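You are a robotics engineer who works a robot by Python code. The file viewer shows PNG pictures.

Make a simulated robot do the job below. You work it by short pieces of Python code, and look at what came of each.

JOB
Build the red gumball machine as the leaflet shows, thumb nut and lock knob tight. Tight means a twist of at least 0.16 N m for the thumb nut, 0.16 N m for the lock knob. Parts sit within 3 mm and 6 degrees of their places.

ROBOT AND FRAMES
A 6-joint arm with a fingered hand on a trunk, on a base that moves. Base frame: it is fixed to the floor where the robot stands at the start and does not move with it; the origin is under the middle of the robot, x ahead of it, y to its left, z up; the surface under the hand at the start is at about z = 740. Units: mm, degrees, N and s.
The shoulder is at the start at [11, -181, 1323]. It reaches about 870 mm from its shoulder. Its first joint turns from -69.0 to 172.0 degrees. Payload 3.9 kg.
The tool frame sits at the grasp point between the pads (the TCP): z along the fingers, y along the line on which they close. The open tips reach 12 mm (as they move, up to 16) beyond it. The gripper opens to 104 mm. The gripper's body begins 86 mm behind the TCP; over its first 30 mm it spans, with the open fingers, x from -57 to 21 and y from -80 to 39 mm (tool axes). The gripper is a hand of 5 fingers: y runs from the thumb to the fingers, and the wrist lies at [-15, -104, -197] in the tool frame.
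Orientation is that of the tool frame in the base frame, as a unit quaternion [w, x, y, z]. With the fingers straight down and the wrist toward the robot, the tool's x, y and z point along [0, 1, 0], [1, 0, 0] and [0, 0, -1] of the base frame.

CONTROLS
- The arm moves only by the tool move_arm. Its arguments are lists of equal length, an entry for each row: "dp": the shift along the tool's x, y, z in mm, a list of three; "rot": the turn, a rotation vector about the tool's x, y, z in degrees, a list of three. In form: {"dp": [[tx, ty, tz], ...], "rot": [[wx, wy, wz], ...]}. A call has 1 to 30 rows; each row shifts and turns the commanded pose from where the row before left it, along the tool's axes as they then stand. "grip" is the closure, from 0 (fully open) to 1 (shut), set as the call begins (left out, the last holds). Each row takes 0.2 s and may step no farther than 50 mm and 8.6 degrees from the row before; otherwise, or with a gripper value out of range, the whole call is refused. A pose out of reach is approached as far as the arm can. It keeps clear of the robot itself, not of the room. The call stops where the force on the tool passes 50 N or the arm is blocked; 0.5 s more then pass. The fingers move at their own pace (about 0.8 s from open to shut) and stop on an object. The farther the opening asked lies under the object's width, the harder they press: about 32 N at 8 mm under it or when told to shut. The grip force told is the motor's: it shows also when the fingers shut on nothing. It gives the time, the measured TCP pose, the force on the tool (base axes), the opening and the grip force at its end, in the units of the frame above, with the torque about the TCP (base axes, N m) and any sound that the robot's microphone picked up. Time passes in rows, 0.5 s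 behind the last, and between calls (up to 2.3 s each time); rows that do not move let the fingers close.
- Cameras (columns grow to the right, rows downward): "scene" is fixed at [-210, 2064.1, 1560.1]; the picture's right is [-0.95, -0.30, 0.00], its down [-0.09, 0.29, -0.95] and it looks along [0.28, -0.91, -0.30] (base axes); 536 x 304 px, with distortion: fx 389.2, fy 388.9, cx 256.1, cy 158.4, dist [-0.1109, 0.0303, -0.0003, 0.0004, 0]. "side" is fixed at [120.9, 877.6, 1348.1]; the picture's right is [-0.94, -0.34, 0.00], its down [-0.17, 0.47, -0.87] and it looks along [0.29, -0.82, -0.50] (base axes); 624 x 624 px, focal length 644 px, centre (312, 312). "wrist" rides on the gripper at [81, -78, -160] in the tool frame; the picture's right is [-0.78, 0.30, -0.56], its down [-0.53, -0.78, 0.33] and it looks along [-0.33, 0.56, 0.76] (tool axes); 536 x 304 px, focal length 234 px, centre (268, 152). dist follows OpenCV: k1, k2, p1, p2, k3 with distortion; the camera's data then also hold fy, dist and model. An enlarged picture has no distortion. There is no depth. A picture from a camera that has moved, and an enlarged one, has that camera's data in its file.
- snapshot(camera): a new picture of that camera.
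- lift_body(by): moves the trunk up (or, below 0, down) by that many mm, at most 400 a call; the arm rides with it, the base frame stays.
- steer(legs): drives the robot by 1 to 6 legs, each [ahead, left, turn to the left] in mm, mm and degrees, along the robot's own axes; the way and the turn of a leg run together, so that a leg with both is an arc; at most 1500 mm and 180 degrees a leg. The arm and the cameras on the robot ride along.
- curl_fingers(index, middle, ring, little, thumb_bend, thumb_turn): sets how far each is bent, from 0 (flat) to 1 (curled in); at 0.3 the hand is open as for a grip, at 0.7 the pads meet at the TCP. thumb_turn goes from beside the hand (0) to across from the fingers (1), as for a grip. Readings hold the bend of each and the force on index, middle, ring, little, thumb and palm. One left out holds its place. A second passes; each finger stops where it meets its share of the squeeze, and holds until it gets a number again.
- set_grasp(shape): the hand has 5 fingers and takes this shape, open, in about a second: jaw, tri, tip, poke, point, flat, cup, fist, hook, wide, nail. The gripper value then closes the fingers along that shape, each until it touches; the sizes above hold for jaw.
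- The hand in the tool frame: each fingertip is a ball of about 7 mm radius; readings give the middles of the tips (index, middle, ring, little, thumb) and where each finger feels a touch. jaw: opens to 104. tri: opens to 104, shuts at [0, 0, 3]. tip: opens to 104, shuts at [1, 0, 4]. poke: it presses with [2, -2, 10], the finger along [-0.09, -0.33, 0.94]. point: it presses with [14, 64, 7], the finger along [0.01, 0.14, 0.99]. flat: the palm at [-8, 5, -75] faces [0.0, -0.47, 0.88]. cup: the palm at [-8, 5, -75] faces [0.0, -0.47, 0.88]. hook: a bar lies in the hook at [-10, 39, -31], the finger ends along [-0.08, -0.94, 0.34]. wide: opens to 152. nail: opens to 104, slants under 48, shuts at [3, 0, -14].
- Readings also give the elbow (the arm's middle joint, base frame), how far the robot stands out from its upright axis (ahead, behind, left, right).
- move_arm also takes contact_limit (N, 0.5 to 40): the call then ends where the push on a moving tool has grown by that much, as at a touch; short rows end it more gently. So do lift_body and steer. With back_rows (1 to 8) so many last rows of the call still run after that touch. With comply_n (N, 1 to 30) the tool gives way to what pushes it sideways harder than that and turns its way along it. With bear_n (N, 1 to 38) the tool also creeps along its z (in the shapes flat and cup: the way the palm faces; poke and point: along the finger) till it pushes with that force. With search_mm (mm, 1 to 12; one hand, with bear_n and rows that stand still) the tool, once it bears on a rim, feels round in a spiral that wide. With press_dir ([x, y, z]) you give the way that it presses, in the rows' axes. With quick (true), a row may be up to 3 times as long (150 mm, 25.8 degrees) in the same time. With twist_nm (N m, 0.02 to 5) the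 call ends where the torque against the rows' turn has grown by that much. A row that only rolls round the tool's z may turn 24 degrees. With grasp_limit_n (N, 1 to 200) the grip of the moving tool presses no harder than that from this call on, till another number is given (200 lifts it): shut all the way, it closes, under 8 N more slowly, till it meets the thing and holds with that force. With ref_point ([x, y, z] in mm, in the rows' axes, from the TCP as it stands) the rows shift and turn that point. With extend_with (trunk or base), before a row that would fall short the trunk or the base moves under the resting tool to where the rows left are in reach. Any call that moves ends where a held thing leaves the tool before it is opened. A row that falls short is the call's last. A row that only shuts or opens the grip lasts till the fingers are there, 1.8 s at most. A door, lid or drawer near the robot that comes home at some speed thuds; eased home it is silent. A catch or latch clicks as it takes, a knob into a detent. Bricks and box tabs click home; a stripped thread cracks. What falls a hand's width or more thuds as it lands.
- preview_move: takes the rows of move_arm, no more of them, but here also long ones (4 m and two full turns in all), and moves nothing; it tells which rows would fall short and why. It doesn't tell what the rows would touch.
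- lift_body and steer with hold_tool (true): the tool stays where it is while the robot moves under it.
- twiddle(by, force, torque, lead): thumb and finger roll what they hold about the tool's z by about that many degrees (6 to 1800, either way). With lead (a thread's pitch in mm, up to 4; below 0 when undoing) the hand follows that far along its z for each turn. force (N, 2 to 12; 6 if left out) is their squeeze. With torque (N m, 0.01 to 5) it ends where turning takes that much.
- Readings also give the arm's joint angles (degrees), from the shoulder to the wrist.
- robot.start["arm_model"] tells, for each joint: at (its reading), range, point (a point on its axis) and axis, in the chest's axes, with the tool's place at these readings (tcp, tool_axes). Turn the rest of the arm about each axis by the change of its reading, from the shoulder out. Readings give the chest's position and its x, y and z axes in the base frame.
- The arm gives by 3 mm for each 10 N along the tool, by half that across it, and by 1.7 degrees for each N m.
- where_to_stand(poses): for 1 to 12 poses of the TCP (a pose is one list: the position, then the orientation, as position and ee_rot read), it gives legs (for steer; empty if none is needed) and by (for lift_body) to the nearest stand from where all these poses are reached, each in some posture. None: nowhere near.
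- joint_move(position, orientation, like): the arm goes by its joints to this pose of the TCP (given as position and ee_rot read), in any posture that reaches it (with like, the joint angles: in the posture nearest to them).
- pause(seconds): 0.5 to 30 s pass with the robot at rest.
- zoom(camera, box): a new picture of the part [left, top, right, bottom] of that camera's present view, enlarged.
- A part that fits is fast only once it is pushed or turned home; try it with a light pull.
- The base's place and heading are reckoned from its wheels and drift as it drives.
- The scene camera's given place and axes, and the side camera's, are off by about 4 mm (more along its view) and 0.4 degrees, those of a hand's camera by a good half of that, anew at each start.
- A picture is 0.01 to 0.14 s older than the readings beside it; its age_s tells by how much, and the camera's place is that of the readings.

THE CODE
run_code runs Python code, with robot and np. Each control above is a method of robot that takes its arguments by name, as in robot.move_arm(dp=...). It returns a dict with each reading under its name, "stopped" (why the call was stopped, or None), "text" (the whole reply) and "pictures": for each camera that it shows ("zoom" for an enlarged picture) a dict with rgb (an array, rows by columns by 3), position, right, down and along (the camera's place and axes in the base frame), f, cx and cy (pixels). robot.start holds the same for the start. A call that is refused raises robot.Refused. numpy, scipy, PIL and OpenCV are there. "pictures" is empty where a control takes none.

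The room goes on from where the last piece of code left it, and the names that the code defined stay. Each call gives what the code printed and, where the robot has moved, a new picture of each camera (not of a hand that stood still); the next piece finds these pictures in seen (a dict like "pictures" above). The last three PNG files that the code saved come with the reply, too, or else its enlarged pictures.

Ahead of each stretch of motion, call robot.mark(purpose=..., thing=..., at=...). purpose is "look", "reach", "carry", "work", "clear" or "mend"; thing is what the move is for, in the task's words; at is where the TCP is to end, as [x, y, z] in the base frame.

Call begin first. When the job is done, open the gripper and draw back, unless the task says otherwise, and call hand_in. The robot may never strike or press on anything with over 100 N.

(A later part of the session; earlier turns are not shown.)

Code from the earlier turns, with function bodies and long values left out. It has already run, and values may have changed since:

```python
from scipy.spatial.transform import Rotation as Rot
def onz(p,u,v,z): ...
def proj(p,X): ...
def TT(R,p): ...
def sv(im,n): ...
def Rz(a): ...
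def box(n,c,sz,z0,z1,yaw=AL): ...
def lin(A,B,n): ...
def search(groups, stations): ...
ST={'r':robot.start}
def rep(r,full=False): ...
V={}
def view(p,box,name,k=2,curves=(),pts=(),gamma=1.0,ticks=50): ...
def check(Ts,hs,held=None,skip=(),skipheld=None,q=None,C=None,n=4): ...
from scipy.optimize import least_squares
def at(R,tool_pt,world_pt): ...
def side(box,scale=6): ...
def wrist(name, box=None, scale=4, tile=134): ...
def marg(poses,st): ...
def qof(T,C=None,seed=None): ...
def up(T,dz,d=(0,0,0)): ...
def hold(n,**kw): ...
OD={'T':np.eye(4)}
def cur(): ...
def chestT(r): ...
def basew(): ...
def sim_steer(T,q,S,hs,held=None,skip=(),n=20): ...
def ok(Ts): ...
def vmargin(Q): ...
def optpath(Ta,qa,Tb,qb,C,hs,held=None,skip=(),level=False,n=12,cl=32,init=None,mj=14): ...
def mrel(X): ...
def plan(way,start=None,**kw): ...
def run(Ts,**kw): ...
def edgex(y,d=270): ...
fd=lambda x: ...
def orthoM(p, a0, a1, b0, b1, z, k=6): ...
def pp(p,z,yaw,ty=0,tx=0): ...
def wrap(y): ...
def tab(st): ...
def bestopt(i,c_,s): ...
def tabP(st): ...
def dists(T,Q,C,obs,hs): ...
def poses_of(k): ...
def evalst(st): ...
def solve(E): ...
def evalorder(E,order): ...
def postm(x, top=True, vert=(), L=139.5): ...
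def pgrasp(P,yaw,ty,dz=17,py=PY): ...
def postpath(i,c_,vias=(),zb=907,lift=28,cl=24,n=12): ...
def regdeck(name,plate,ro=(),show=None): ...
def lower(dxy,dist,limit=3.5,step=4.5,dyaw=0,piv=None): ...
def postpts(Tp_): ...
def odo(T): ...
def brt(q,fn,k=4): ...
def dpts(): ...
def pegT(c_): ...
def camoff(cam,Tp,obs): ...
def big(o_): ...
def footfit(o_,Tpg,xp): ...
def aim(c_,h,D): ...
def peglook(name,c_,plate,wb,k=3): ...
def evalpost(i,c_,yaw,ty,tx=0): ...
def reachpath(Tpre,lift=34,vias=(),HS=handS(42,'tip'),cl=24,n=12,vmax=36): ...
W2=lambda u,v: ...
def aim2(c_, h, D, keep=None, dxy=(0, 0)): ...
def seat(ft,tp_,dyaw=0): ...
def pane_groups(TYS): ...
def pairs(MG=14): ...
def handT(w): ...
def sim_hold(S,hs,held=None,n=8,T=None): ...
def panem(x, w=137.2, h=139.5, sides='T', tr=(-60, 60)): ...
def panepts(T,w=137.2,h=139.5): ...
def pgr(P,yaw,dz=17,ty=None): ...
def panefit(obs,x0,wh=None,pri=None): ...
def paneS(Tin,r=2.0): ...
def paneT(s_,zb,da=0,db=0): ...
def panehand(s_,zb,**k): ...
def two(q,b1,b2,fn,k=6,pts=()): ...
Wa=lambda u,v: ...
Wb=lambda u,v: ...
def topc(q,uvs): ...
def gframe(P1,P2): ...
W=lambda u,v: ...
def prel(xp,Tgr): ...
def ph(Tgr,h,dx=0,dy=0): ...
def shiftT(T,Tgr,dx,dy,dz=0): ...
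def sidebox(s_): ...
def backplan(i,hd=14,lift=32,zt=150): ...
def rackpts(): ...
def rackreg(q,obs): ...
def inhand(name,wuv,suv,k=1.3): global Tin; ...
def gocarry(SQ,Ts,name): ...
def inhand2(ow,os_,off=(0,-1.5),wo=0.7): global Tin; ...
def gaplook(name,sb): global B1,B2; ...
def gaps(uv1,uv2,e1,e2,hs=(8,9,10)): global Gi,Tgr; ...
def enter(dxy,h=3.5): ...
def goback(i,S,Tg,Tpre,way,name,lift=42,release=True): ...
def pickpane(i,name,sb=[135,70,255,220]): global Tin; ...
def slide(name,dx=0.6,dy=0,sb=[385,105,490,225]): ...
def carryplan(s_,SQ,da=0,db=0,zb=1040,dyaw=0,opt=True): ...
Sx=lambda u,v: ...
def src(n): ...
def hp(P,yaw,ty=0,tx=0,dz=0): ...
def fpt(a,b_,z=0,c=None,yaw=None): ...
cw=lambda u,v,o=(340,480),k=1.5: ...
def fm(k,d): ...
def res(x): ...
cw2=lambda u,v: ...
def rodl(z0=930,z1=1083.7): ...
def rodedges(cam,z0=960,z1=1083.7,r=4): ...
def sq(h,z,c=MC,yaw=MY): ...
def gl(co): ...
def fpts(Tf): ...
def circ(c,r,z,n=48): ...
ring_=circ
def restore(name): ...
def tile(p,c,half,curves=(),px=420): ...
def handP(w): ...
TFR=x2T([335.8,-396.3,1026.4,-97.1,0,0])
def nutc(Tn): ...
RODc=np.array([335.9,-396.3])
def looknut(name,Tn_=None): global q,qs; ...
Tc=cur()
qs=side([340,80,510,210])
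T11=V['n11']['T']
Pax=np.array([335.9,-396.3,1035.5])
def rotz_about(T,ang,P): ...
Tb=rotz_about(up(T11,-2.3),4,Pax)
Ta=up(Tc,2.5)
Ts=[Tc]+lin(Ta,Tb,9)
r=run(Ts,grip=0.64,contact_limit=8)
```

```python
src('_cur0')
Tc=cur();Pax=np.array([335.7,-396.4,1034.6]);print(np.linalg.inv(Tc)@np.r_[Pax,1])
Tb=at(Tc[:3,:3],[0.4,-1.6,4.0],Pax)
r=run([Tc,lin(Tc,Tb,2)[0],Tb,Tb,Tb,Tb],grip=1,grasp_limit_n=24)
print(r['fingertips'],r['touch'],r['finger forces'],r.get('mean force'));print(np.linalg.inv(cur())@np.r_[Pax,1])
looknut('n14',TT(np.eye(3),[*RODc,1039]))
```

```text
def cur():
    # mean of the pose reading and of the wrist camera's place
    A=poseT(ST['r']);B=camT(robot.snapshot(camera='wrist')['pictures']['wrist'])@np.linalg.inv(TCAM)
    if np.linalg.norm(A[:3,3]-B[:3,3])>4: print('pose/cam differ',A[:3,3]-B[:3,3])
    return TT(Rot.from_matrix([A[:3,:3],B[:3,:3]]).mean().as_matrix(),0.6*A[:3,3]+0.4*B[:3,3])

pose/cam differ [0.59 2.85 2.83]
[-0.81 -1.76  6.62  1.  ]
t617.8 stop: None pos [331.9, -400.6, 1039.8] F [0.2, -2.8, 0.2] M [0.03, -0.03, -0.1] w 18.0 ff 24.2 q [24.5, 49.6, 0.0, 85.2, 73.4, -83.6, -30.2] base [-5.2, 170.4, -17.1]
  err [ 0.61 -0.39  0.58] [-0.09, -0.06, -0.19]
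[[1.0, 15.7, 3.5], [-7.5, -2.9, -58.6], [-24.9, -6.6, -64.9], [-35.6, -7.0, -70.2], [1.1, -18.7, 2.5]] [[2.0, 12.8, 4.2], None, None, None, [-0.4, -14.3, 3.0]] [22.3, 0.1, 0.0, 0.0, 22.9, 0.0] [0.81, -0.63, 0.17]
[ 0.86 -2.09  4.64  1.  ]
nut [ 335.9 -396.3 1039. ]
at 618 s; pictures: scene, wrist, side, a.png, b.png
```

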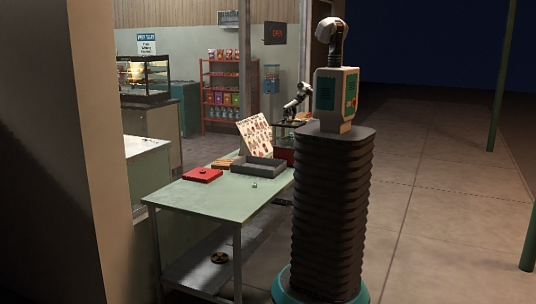

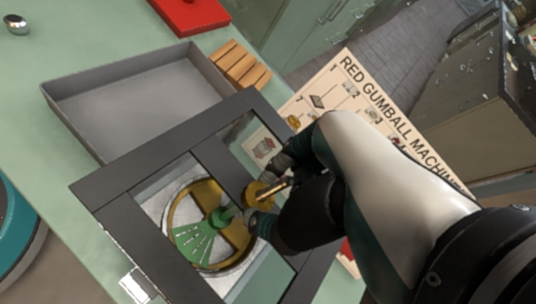

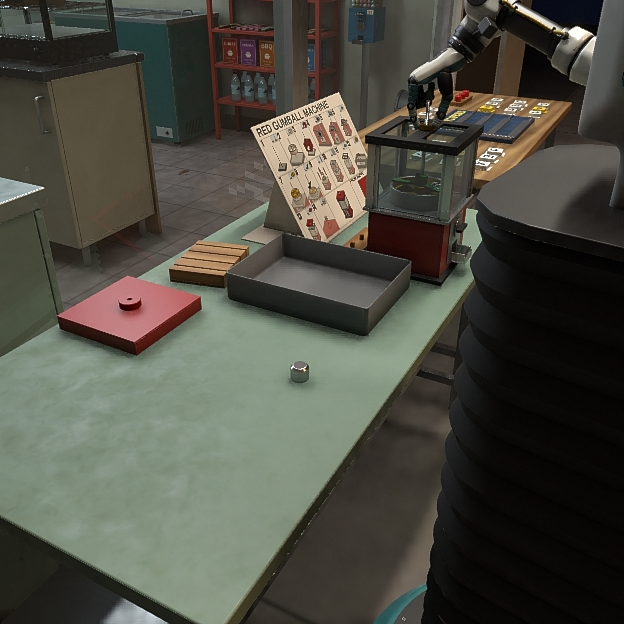

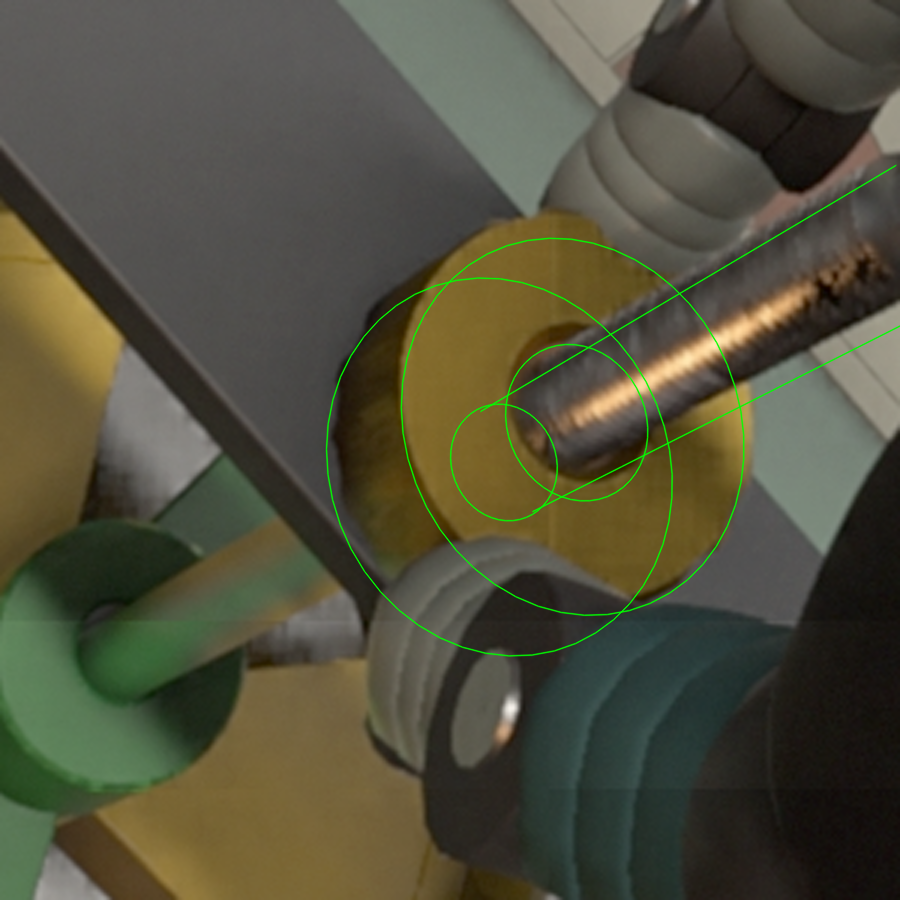

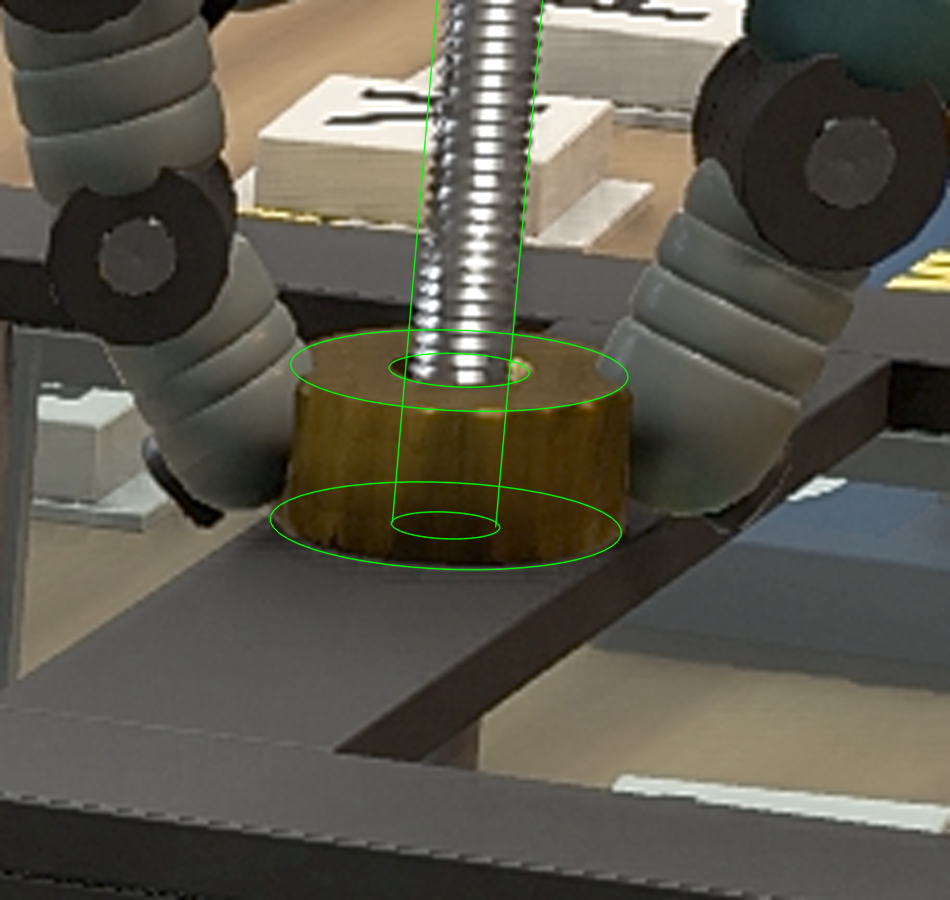

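```python
def tighten(deg,step,lim,Pt=(0.5,-0.8,4)):
    Tc=cur();P=(Tc@np.r_[Pt,1])[:3];n=int(round(deg/step))
    r=run([rotz_about(Tc,-step*i,P) for i in range(n+1)],twist_nm=lim)
    T=cur();print('turned',round(np.degrees(Rot.from_matrix(T[:3,:3]@Tc[:3,:3].T).as_rotvec())[2],1),r['fingertips'],r['touch'],r['finger forces'])
    return r
r=tighten(30,2,0.32)
print(r['text'][:600])
looknut('n15',TT(np.eye(3),[*RODc,1039]))
```

```text
t622.1 stop: stopped in row 13: the torque grew by the amount asked; the commanded pose is now the measured one pos [331.1, -398.6, 1039.6] F [0.2, -0.2, -0.8] M [-0.01, -0.02, 0.44] w 16.9 ff 24.2 q [13.5, 52.8, 0.0, 98.1, 61.3, -71.5, 0.5] base [-5.2, 170.5, -17.0]
  err [-0.14  2.14  0.11] [-0.05, -0.02, 6.53]
turned -23.5 [[0.3, 17.0, 3.9], [-8.0, -2.2, -59.1], [-24.3, -3.9, -65.7], [-37.0, -4.8, -71.4], [-1.1, -19.1, 3.0]] [[-0.7, 11.9, 4.3], None, None, None, [-0.4, -14.9, 2.9]] [27.1, 0.0, 0.0, 0.0, 27.9, 0.1]
time_s: 622.1
position: [331.1, -398.6, 1039.6]
ee_rot: [-0.039, 0.757, 0.651, 0.044]
force: [0.2, -0.2, -0.8]
moment: [-0.01, -0.02, 0.44]
width: 16.9
finger_force: 24.2
shape: tip
bend: [0.63, 1.0, 1.0, 1.0, 0.62, 1.0]
finger forces: [27.1, 0.0, 0.0, 0.0, 27.9, 0.1]
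fingertips: [[0.3, 17.0, 3.9], [-8.0, -2.2, -59.1], [-24.3, -3.9, -65.7], [-37.0, -4.8, -71.4], [-1.1, -19.1, 3.0]]
touch: [[-0.7, 11.9, 4.3], -, -, -, [-0.4, -14.9, 2.9]]
joint angles: [13.5, 52.8, 0.0, 98.1, 61.3, -71.5, 0.5]
elbow: [-49.8, -280.4, 1160.4]
joints allow a turn about the tool's z of: [100.0, -70.0]
trunk travel l
nut [ 335.9 -396.3 1039. ]
at 622 s; pictures: scene, wrist, side, a.png, b.png
```

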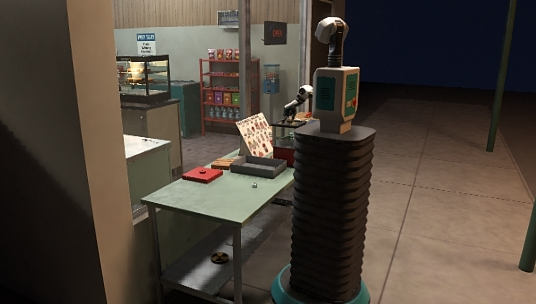

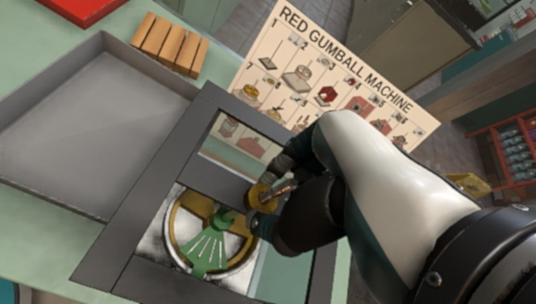

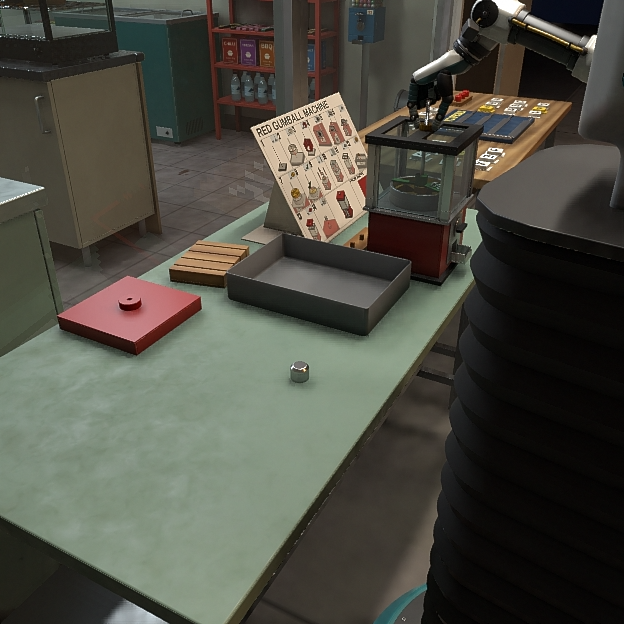

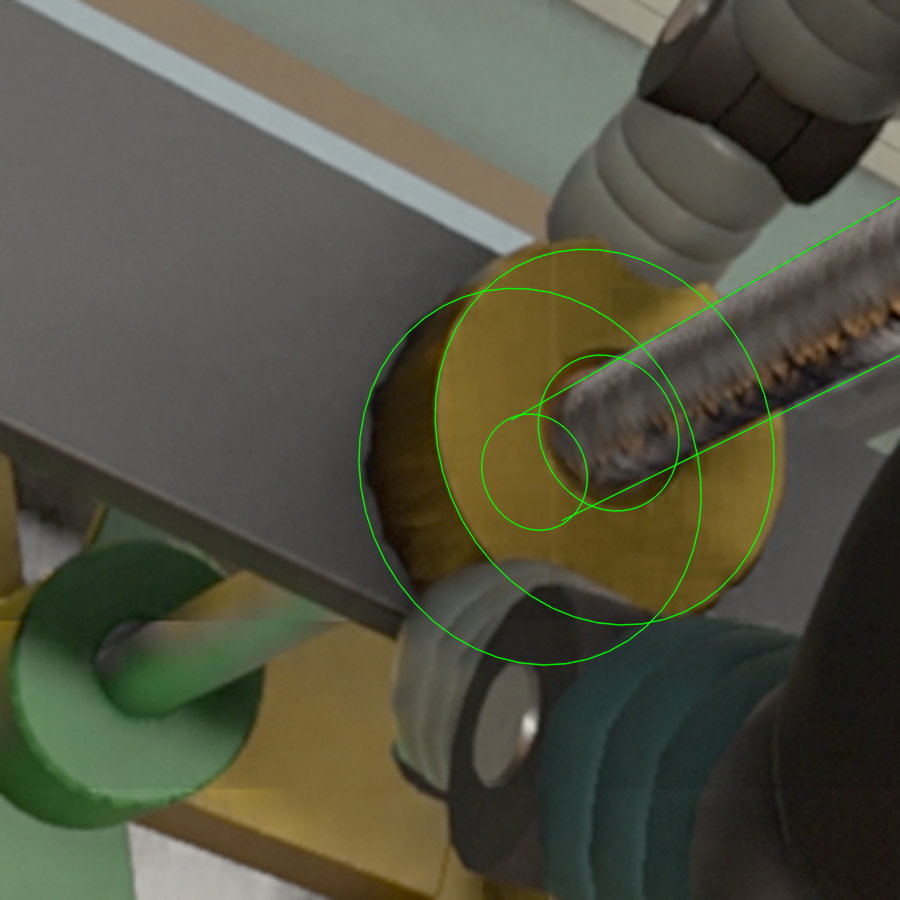

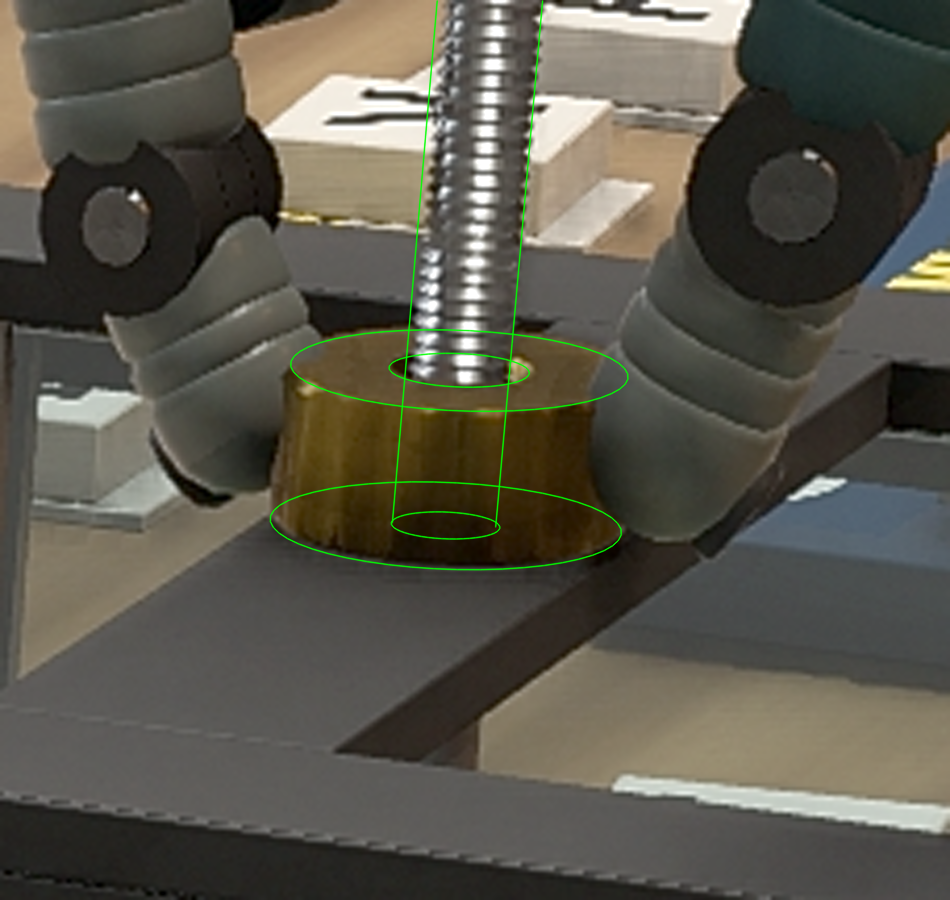

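```python
Tc=cur();Tl=up(Tc,72)
robot.mark(purpose='clear',thing='thumb nut',at=odo(Tl))
r=run([Tc,Tc,up(Tc,0.5),up(Tc,8),up(Tc,28),up(Tc,54),Tl],grip=0.55)
print([k for k in r if 'sound' in k], r['finger forces'])
q=wrist('n16');qs=side([340,80,510,210]);V['n16s']=qs
view(qs,[0,0,1020,780],'b.png',k=1.3,gamma=0.7,pts=fpts(TFR))
ql=side([50,268,210,360]);V['lids']=ql;sv(ql['rgb'],'c.png')
```

```text
t624.8 stop: None pos [330.1, -398.9, 1111.5] F [0.0, 0.3, -0.8] M [0.0, 0.0, -0.02] w 47.7 ff 0.1 q [18.8, 58.3, 0.0, 102.2, 65.8, -77.5, 6.1] base [-5.2, 170.5, -17.0]
  err [-0.94  0.47 -0.37] [0.07, 0.06, -0.58]
[] [0.0, 0.0, 0.1, 0.0, 0.0, 0.0]
at 625 s; pictures: scene, wrist, side, b.png, c.png
```

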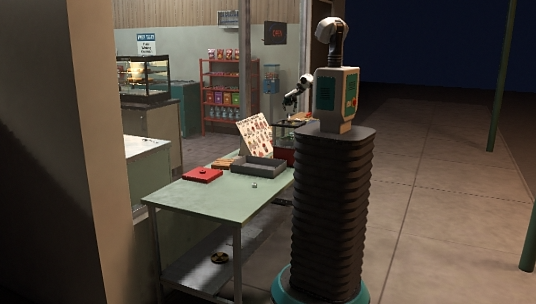

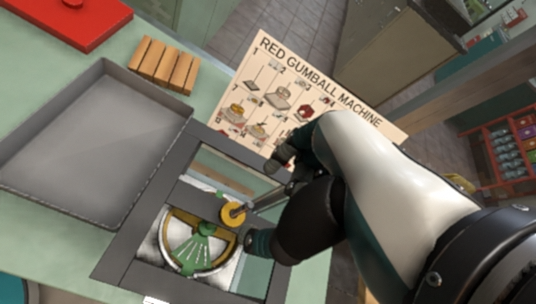

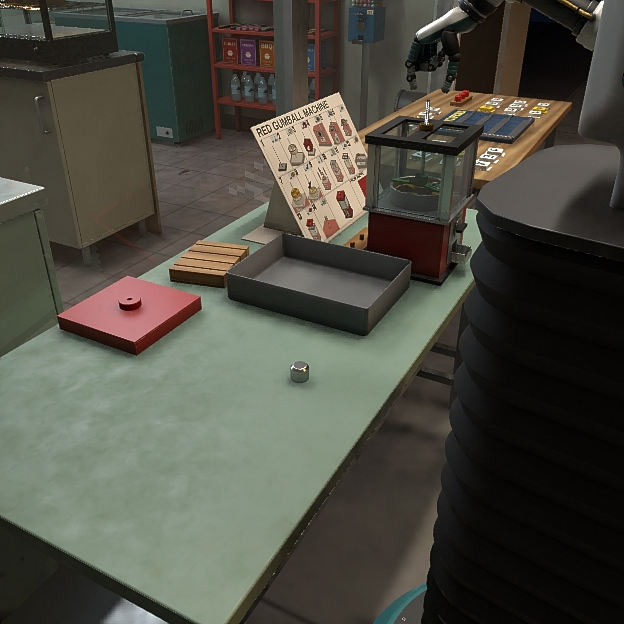

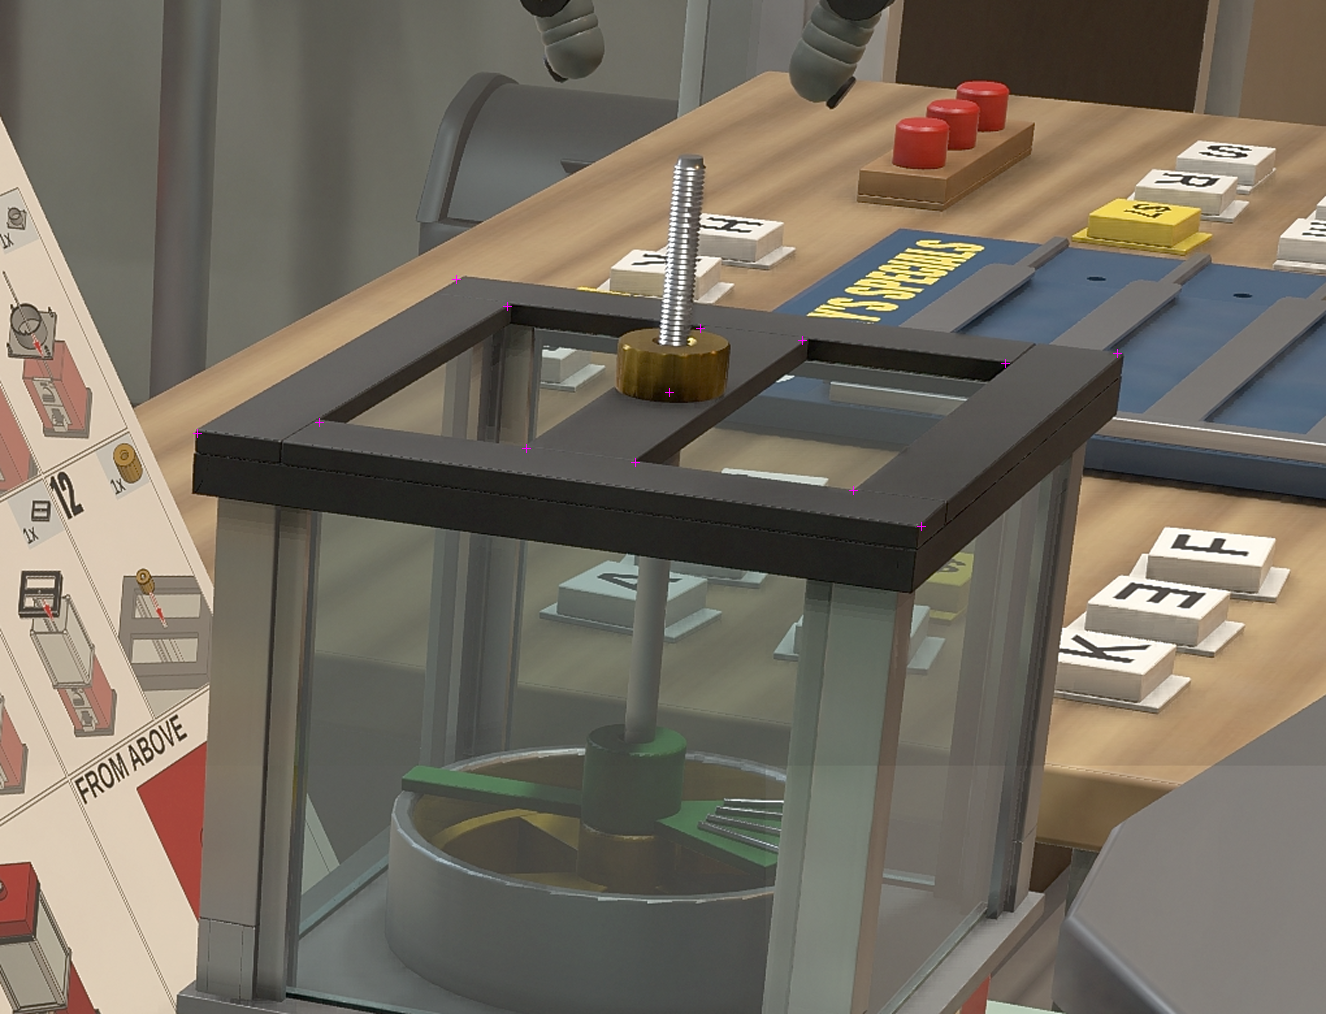

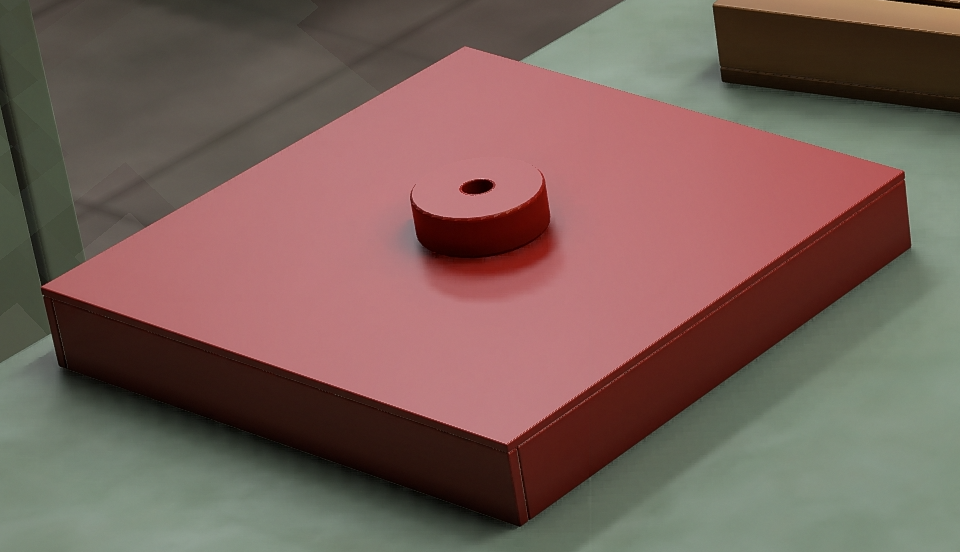

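```python
lo=[((1,-1,1),(465,46)),((-1,-1,1),(905,171)),((-1,1,1),(508,445)),((1,1,1),(41,288)),((-1,-1,0),(911,247)),((-1,1,0),(521,527)),((1,1,0),(59,366))]
def resl(x):
    o=[proj(ql,np.r_[x[:2],741.5]+Rz(x[2])@[a*x[3],b_*x[3],c*x[4]])-uv for (a,b_,c),uv in lo]
    o.append(proj(ql,np.r_[x[:2],741.5+x[4]+x[5]])-(478,186));return np.concatenate(o)
s=least_squares(resl,[774,22,-8.7,92,26,15]);print(s.x,s.fun.round(1))
print('boss d',np.linalg.norm(onz(ql,411,196,783)-onz(ql,546,178,783)),'hole',np.linalg.norm(onz(ql,460,188,783)-onz(ql,496,184,783)))
LID=np.array([s.x[0],s.x[1],741.5+s.x[4]+s.x[5]]);LYAW=s.x[2];LH=s.x[3]
yaws=list(range(-60,41,10))
for ty in (0,6):
  for y in (100,150,200,250,300):
    st=[(edgex(y,272),y,h) for h in range(35,71,5)]
    M=search({'a':[[hp(LID,yw,ty,3,d) for d in (-5,30,80)] for yw in yaws]},st)['a']
    print(ty,y,[(s_[2],round(m.max()),yaws[m.argmax()]) for s_,m in zip(st,M)])
```

```text
[773.75  22.05  -8.53  90.47  27.33  14.5 ] [ 0.   1.  -0.3 -0.1 -0.3 -0.5 -0.  -0.2  1.1 -0.2 -0.  -0.4 -0.1  0.5 -0.3  0. ]
boss d 39.773827943613625 hole 10.598124949242008
0 100 [(35, -99, -60), (40, -99, -60), (45, -99, -60), (50, -5, 10), (55, 13, 10), (60, 19, 0), (65, 22, -10), (70, 19, -30)]
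0 150 [(35, -99, -60), (40, -99, -60), (45, -99, -60), (50, 10, 10), (55, 18, 0), (60, 22, -10), (65, 20, -30), (70, 17, -30)]
0 200 [(35, -99, -60), (40, -99, -60), (45, 4, 0), (50, 14, 0), (55, 19, -10), (60, 22, -20), (65, 19, -30), (70, 16, -50)]
0 250 [(35, -99, -60), (40, -99, -60), (45, 5, 0), (50, 14, 0), (55, 18, -20), (60, 20, -30), (65, 13, -50), (70, 11, -50)]
0 300 [(35, -99, -60), (40, -99, -60), (45, 1, -10), (50, 12, -10), (55, 11, -10), (60, 15, -20), (65, 9, -40), (70, 0, -60)]
6 100 [(35, -99, -60), (40, -99, -60), (45, -99, -60), (50, 0, 0), (55, 13, 0), (60, 19, -10), (65, 23, -20), (70, 20, -40)]
6 150 [(35, -99, -60), (40, -99, -60), (45, -99, -60), (50, 11, 0), (55, 18, -10), (60, 22, -20), (65, 23, -30), (70, 18, -40)]
6 200 [(35, -99, -60), (40, -99, -60), (45, 5, -10), (50, 15, -10), (55, 20, -20), (60, 23, -30), (65, 19, -40), (70, 17, -60)]
6 250 [(35, -99, -60), (40, -99, -60), (45, 7, -10), (50, 15, -20), (55, 19, -30), (60, 19, -30), (65, 16, -50), (70, 12, -60)]
6 300 [(35, -99, -60), (40, -99, -60), (45, 3, -20), (50, 12, -20), (55, 12, -20), (60, 16, -40), (65, 9, -50), (70, -1, -60)]
at 625 s; pictures: none, as the robot has not moved
```

```python
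box('nut',RODc,(28,28),1026,1039.5)
S5=(10,185,54);LY=-9
Tg=hp(LID,LY,3,3,-5)
lg=sim_steer(cur(),ST['r']['joint angles'],S5,handP(47),n=40)
robot.mark(purpose='reach',thing='lid',at=odo(Tg))
r=rep(robot.steer(legs=[lg]));print(basew(),cur()[:3,3])
if not r['stopped']:
    r=rep(robot.set_grasp(shape='tri'))
    Tc=cur();C=chestT(ST['r']);qa=np.array(ST['r']['joint angles'])
    Tn=up(Tg,55);Tn2=up(Tg,75);qb=qof(Tn2)
    way=optpath(Tc,qa,Tn2,qb,C,handT(64),n=12,cl=40,mj=12)
    Ts=plan(way+[Tn],vmax=40,wmax=7.8);Q=check(Ts,handT(64),n=6);print(vmargin(Q).round(),marg([Tg],[tuple(basew())]))
    print(ok(Ts+[up(Tg,25),Tg]))
```

```text
steer [14.8  8.7 70.9] clear (22.1, 'h:rod', 0.03) edge 275
t628.3 stop: None pos [655.5, 301.0, 1109.9] F [-0.1, -0.3, -0.4] M [-0.02, 0.03, -0.02] w 47.7 ff 0.0 q [18.5, 58.5, 0.0, 102.2, 65.9, -77.3, 6.1] base [6.8, 181.6, 52.7]
[ 11.43 184.02  52.84] [ 659.72  304.93 1110.16]
t629.2 stop: None pos [655.6, 300.9, 1109.8] F [-0.8, -0.4, -0.1] M [-0.02, -0.01, 0.0] w 95.4 ff 0.1 q [18.5, 58.5, 0.0, 102.2, 65.9, -77.3, 6.1] base [6.8, 181.6, 52.7]
rows 12 ikerr 0.0 margin 38 maxstep 8 min|q6| 37 qend [ -5.  49.  60.  18. -37.  62.] [(44.6, 'h:lidboss', 12), (56.3, 'h:lid', 12), (63.4, 'h:window', 12), (85.3, 'h:table', 12), (129.4, 'h:rack', 12), (145.8, 'h:tray', 12)]
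[38. 42. 43. 45. 47. 50. 53. 55. 55. 55. 56. 59. 58.] [16.04]
True
at 630 s; pictures: scene, wrist, side
```

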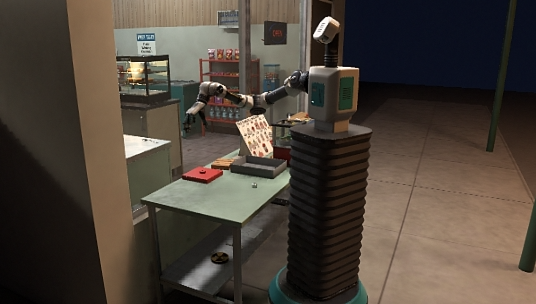

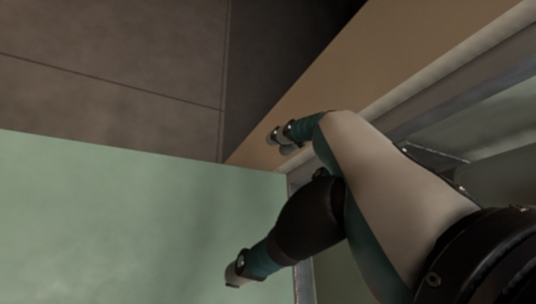

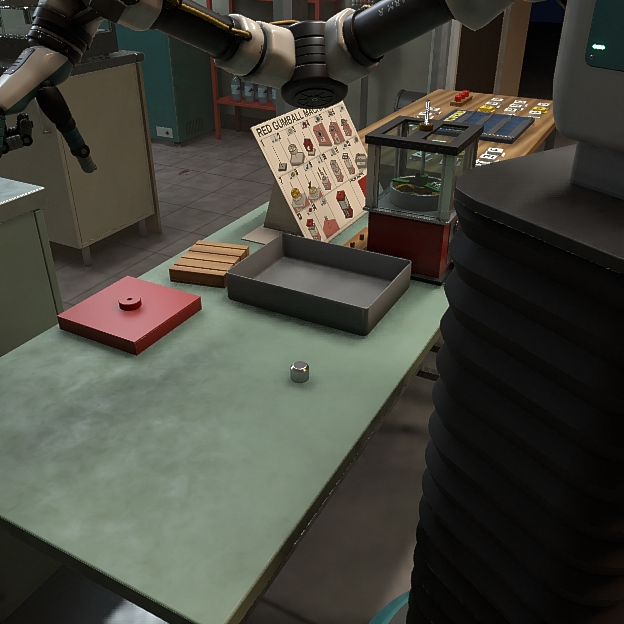

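```python
r=run(Ts,grip=0.39)
def lidc(Tl_):
    P=lambda X:(Tl_@np.c_[X,np.ones(len(X))].T).T[:,:3]
    h=90.5;sq_=lambda z:np.array([[h,h,z],[h,-h,z],[-h,-h,z],[-h,h,z],[h,h,z]])
    return [P(ring_([0,0],19.8,0)),P(ring_([0,0],5.25,0)),P(ring_([0,0],20,-14.5)),P(sq_(-14.5))]
TL0=TT(Rz(LYAW),LID)
q=wrist('l1');view(q,[200,250,1500,1216],'a.png',k=1.1,gamma=0.7,curves=lidc(TL0))
```

```text
t635.8 stop: None pos [769.1, 20.2, 837.0] F [0.3, 1.2, -0.3] M [-0.02, 0.04, 0.02] w 63.6 ff 0.0 q [-4.7, 48.8, 0.0, 60.5, 18.1, -37.7, 62.7] base [6.8, 181.6, 52.7]
  err [0.24 2.33 0.3 ] [0.01, -0.02, 0.1]
at 636 s; pictures: scene, wrist, side, a.png
```

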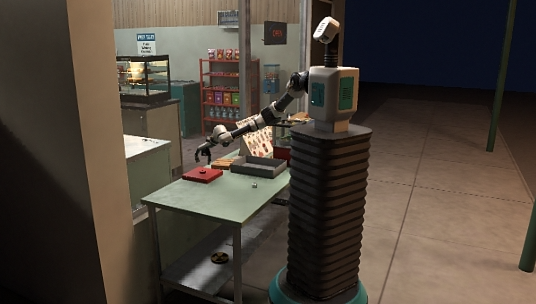

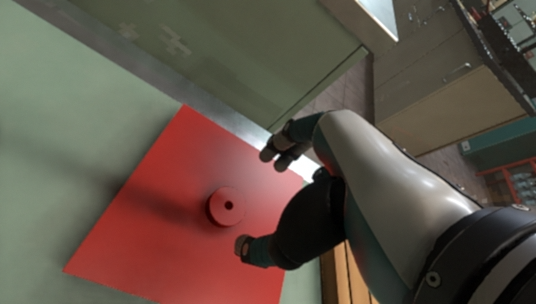

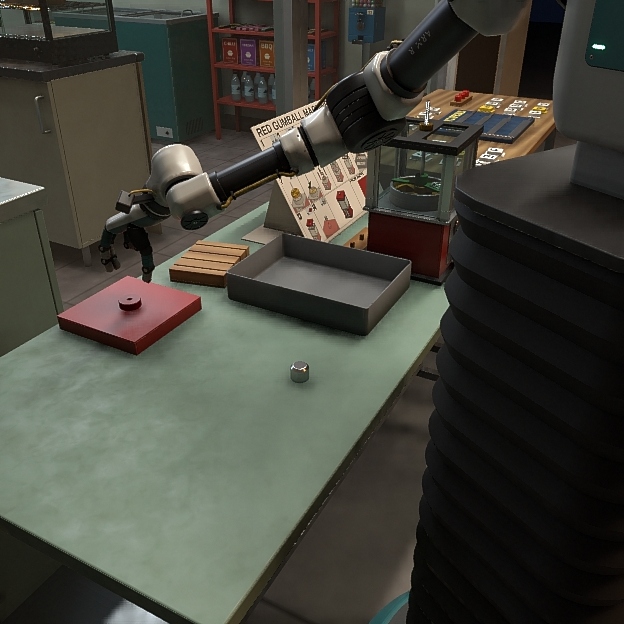

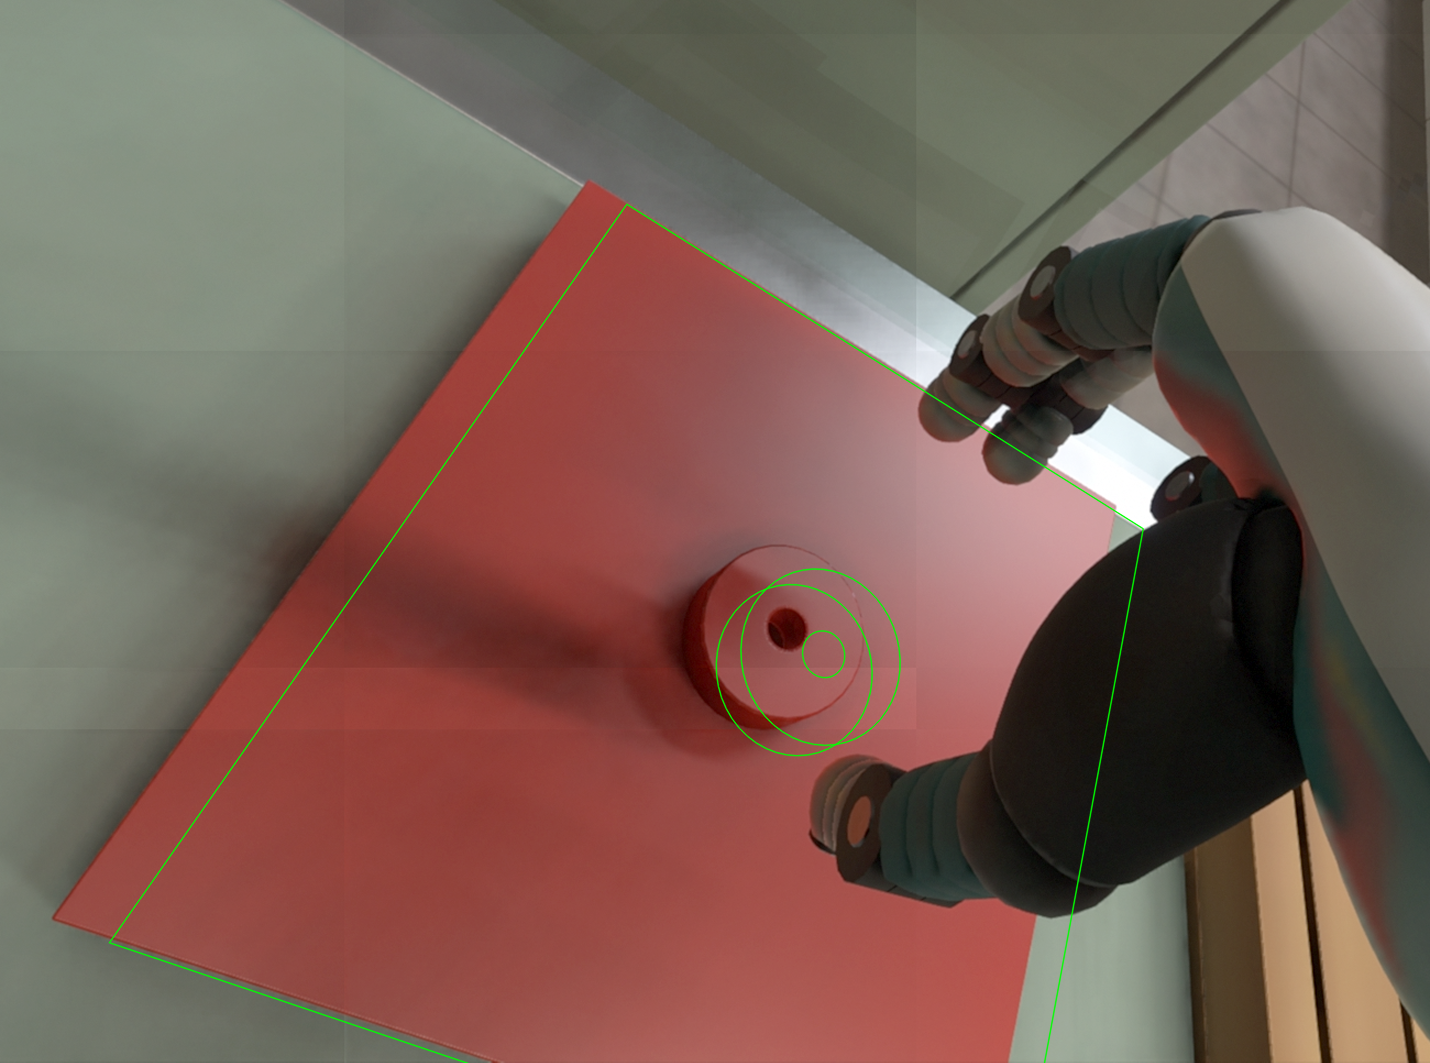

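```python
c1=lambda u,v:(200+u/1.1,250+v/1.1)
wo=[([90.5,90.5,-14.5],c1(589,180)),([-90.5,90.5,-14.5],c1(52,918)),([90.5,-90.5,-14.5],c1(1116,506)),([0,0,0],c1(787,629))]
s=least_squares(lambda x:np.concatenate([proj(q,x[:3]+Rz(x[3])@np.array(X))-uv for X,uv in wo]),np.r_[LID,LYAW]);print(s.x,s.fun)
D=TT(Rz(LYAW),[*LID[:2],0])@np.linalg.inv(TT(Rz(s.x[3]),[*s.x[:2],0]));OD['T']=D@OD['T']
zl=0.5*(s.x[2]+LID[2])
Tg=hp([LID[0],LID[1],zl],LY,3,3,-4.6)
Ts=plan([up(Tg,28),up(Tg,7)],vmax=22);check(Ts,handT(64));print(marg([Tg],[tuple(basew())]))
if ok(Ts+[Tg]):
    r=run(Ts);print(r['fingertips'])
    q=wrist('l2');view(q,[700,450,1400,1100],'a.png',k=1.8,gamma=0.7,curves=lidc(TT(Rz(LYAW),[*LID[:2],zl])))
    qs=side([90,260,180,330]);view(qs,[0,0,540,420],'b.png',k=2,gamma=0.7,pts=[(cur()@np.r_[p,1])[:3] for p in r['fingertips']])
```

```text
[776.85  31.8  782.54  -7.91] [-0.17  0.3  -0.03 -0.04  0.3  -0.   -0.03 -0.2 ]
rows 4 ikerr 0.0 margin 40 maxstep 6 min|q6| 29 qend [  8.  41.  42.  14. -29.  53.] [(8.3, 'h:lid', 4), (10.8, 'h:lidboss', 4), (37.3, 'h:table', 4), (63.4, 'h:window', 4)]
[14.25]
t637.2 stop: None pos [774.8, 28.0, 788.6] F [0.3, 0.4, 0.1] M [-0.01, -0.02, 0.02] w 63.6 ff 0.1 q [8.4, 41.4, 0.0, 41.5, 15.0, -28.9, 52.4] base [6.8, 181.6, 52.7]
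  err [3.25 0.36 0.1 ] [0.11, 0.19, -0.01]
[[9.3, 38.7, 3.9], [-8.4, 39.4, 4.4], [-25.2, -6.6, -55.7], [-36.0, -8.4, -61.7], [-0.9, -39.7, 3.1]]
at 637 s; pictures: scene, wrist, side, a.png, b.png
```

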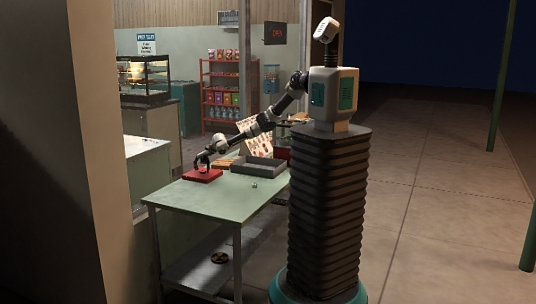

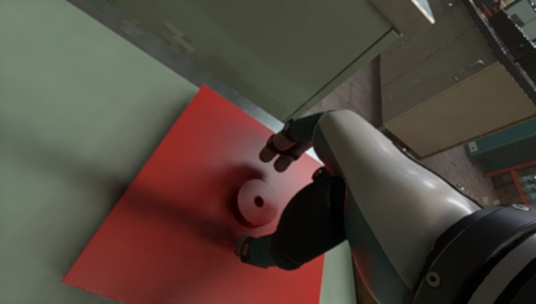

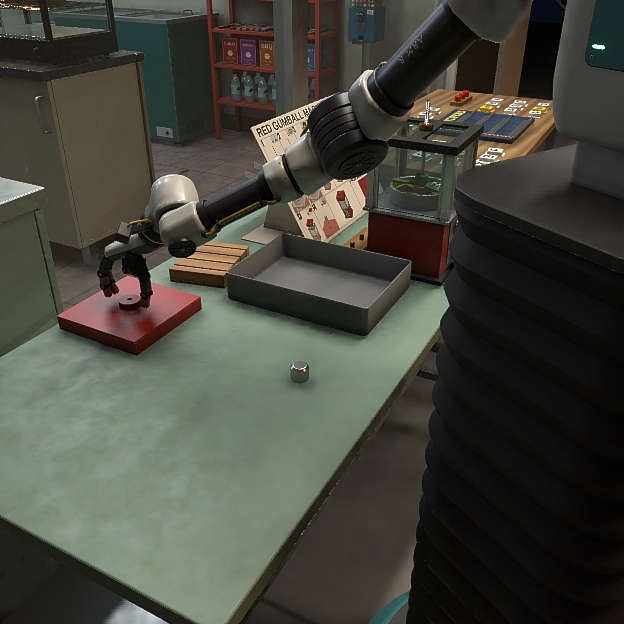

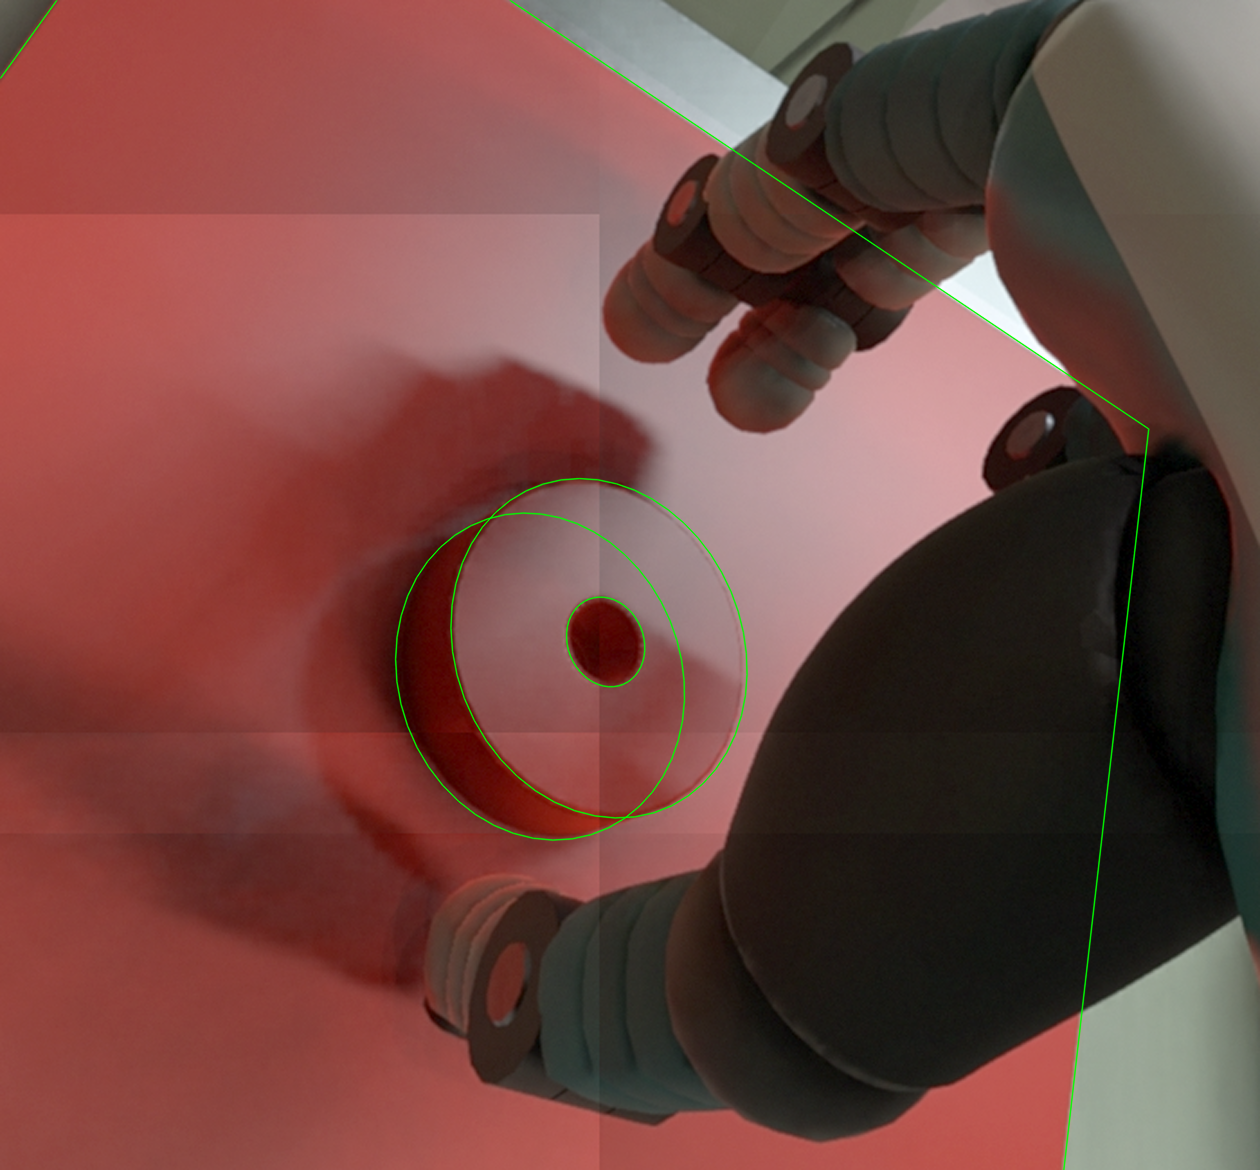

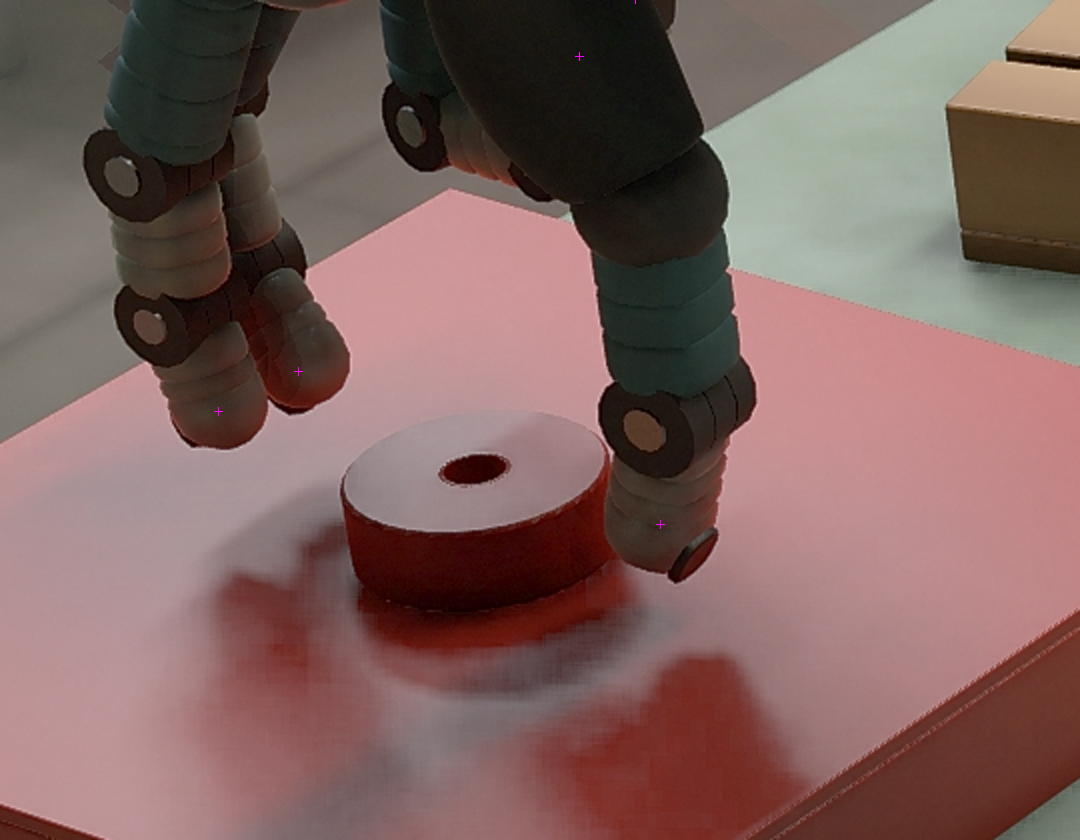

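```python
Tg=up(Tg,-0.5)
Tc=cur()
r=run([Tc,up(Tg,4,(0.8,0,0)),up(Tg,1.5),Tg],contact_limit=3);print(r['finger forces'])
if not r['stopped']:
    r=hold(3,grip=1,grasp_limit_n=25);print(r['fingertips'],r['touch'],r['finger forces'])
q=wrist('l3');view(q,[200,250,1500,1216],'a.png',k=1.1,gamma=0.7,curves=lidc(TT(Rz(LYAW),[*LID[:2],zl])))
qs=side([90,260,180,330]);view(qs,[0,0,540,420],'b.png',k=2,gamma=0.7,pts=[(cur()@np.r_[p,1])[:3] for p in r['fingertips']])
```

```text
t638.4 stop: None pos [770.2, 28.4, 781.5] F [-0.3, 0.5, 0.1] M [-0.01, 0.0, 0.02] w 63.6 ff 0.0 q [8.1, 40.6, 0.0, 40.8, 13.0, -28.0, 53.7] base [6.8, 181.6, 52.7]
  err [-1.08  0.58  0.44] [-0.22, -0.08, -0.01]
[0.0, 0.0, 0.0, 0.1, 0.0, 0.0]
t641.0 stop: None pos [770.1, 28.2, 781.5] F [-0.4, 0.7, 0.4] M [-0.01, 0.07, -0.07] w 27.9 ff 24.4 q [8.1, 40.6, 0.0, 40.9, 12.9, -28.2, 54.0] base [6.8, 181.6, 52.7]
[[9.9, 20.9, 4.4], [-8.8, 21.4, 3.8], [-24.7, -5.9, -63.3], [-36.2, -7.0, -68.4], [1.0, -24.4, 2.9]] [[7.9, 16.7, 3.6], [-8.0, 18.1, 4.1], None, None, [0.9, -18.4, 3.3]] [11.5, 11.2, 0.1, 0.0, 22.3, 0.0]
at 641 s; pictures: scene, wrist, side, a.png, b.png
```

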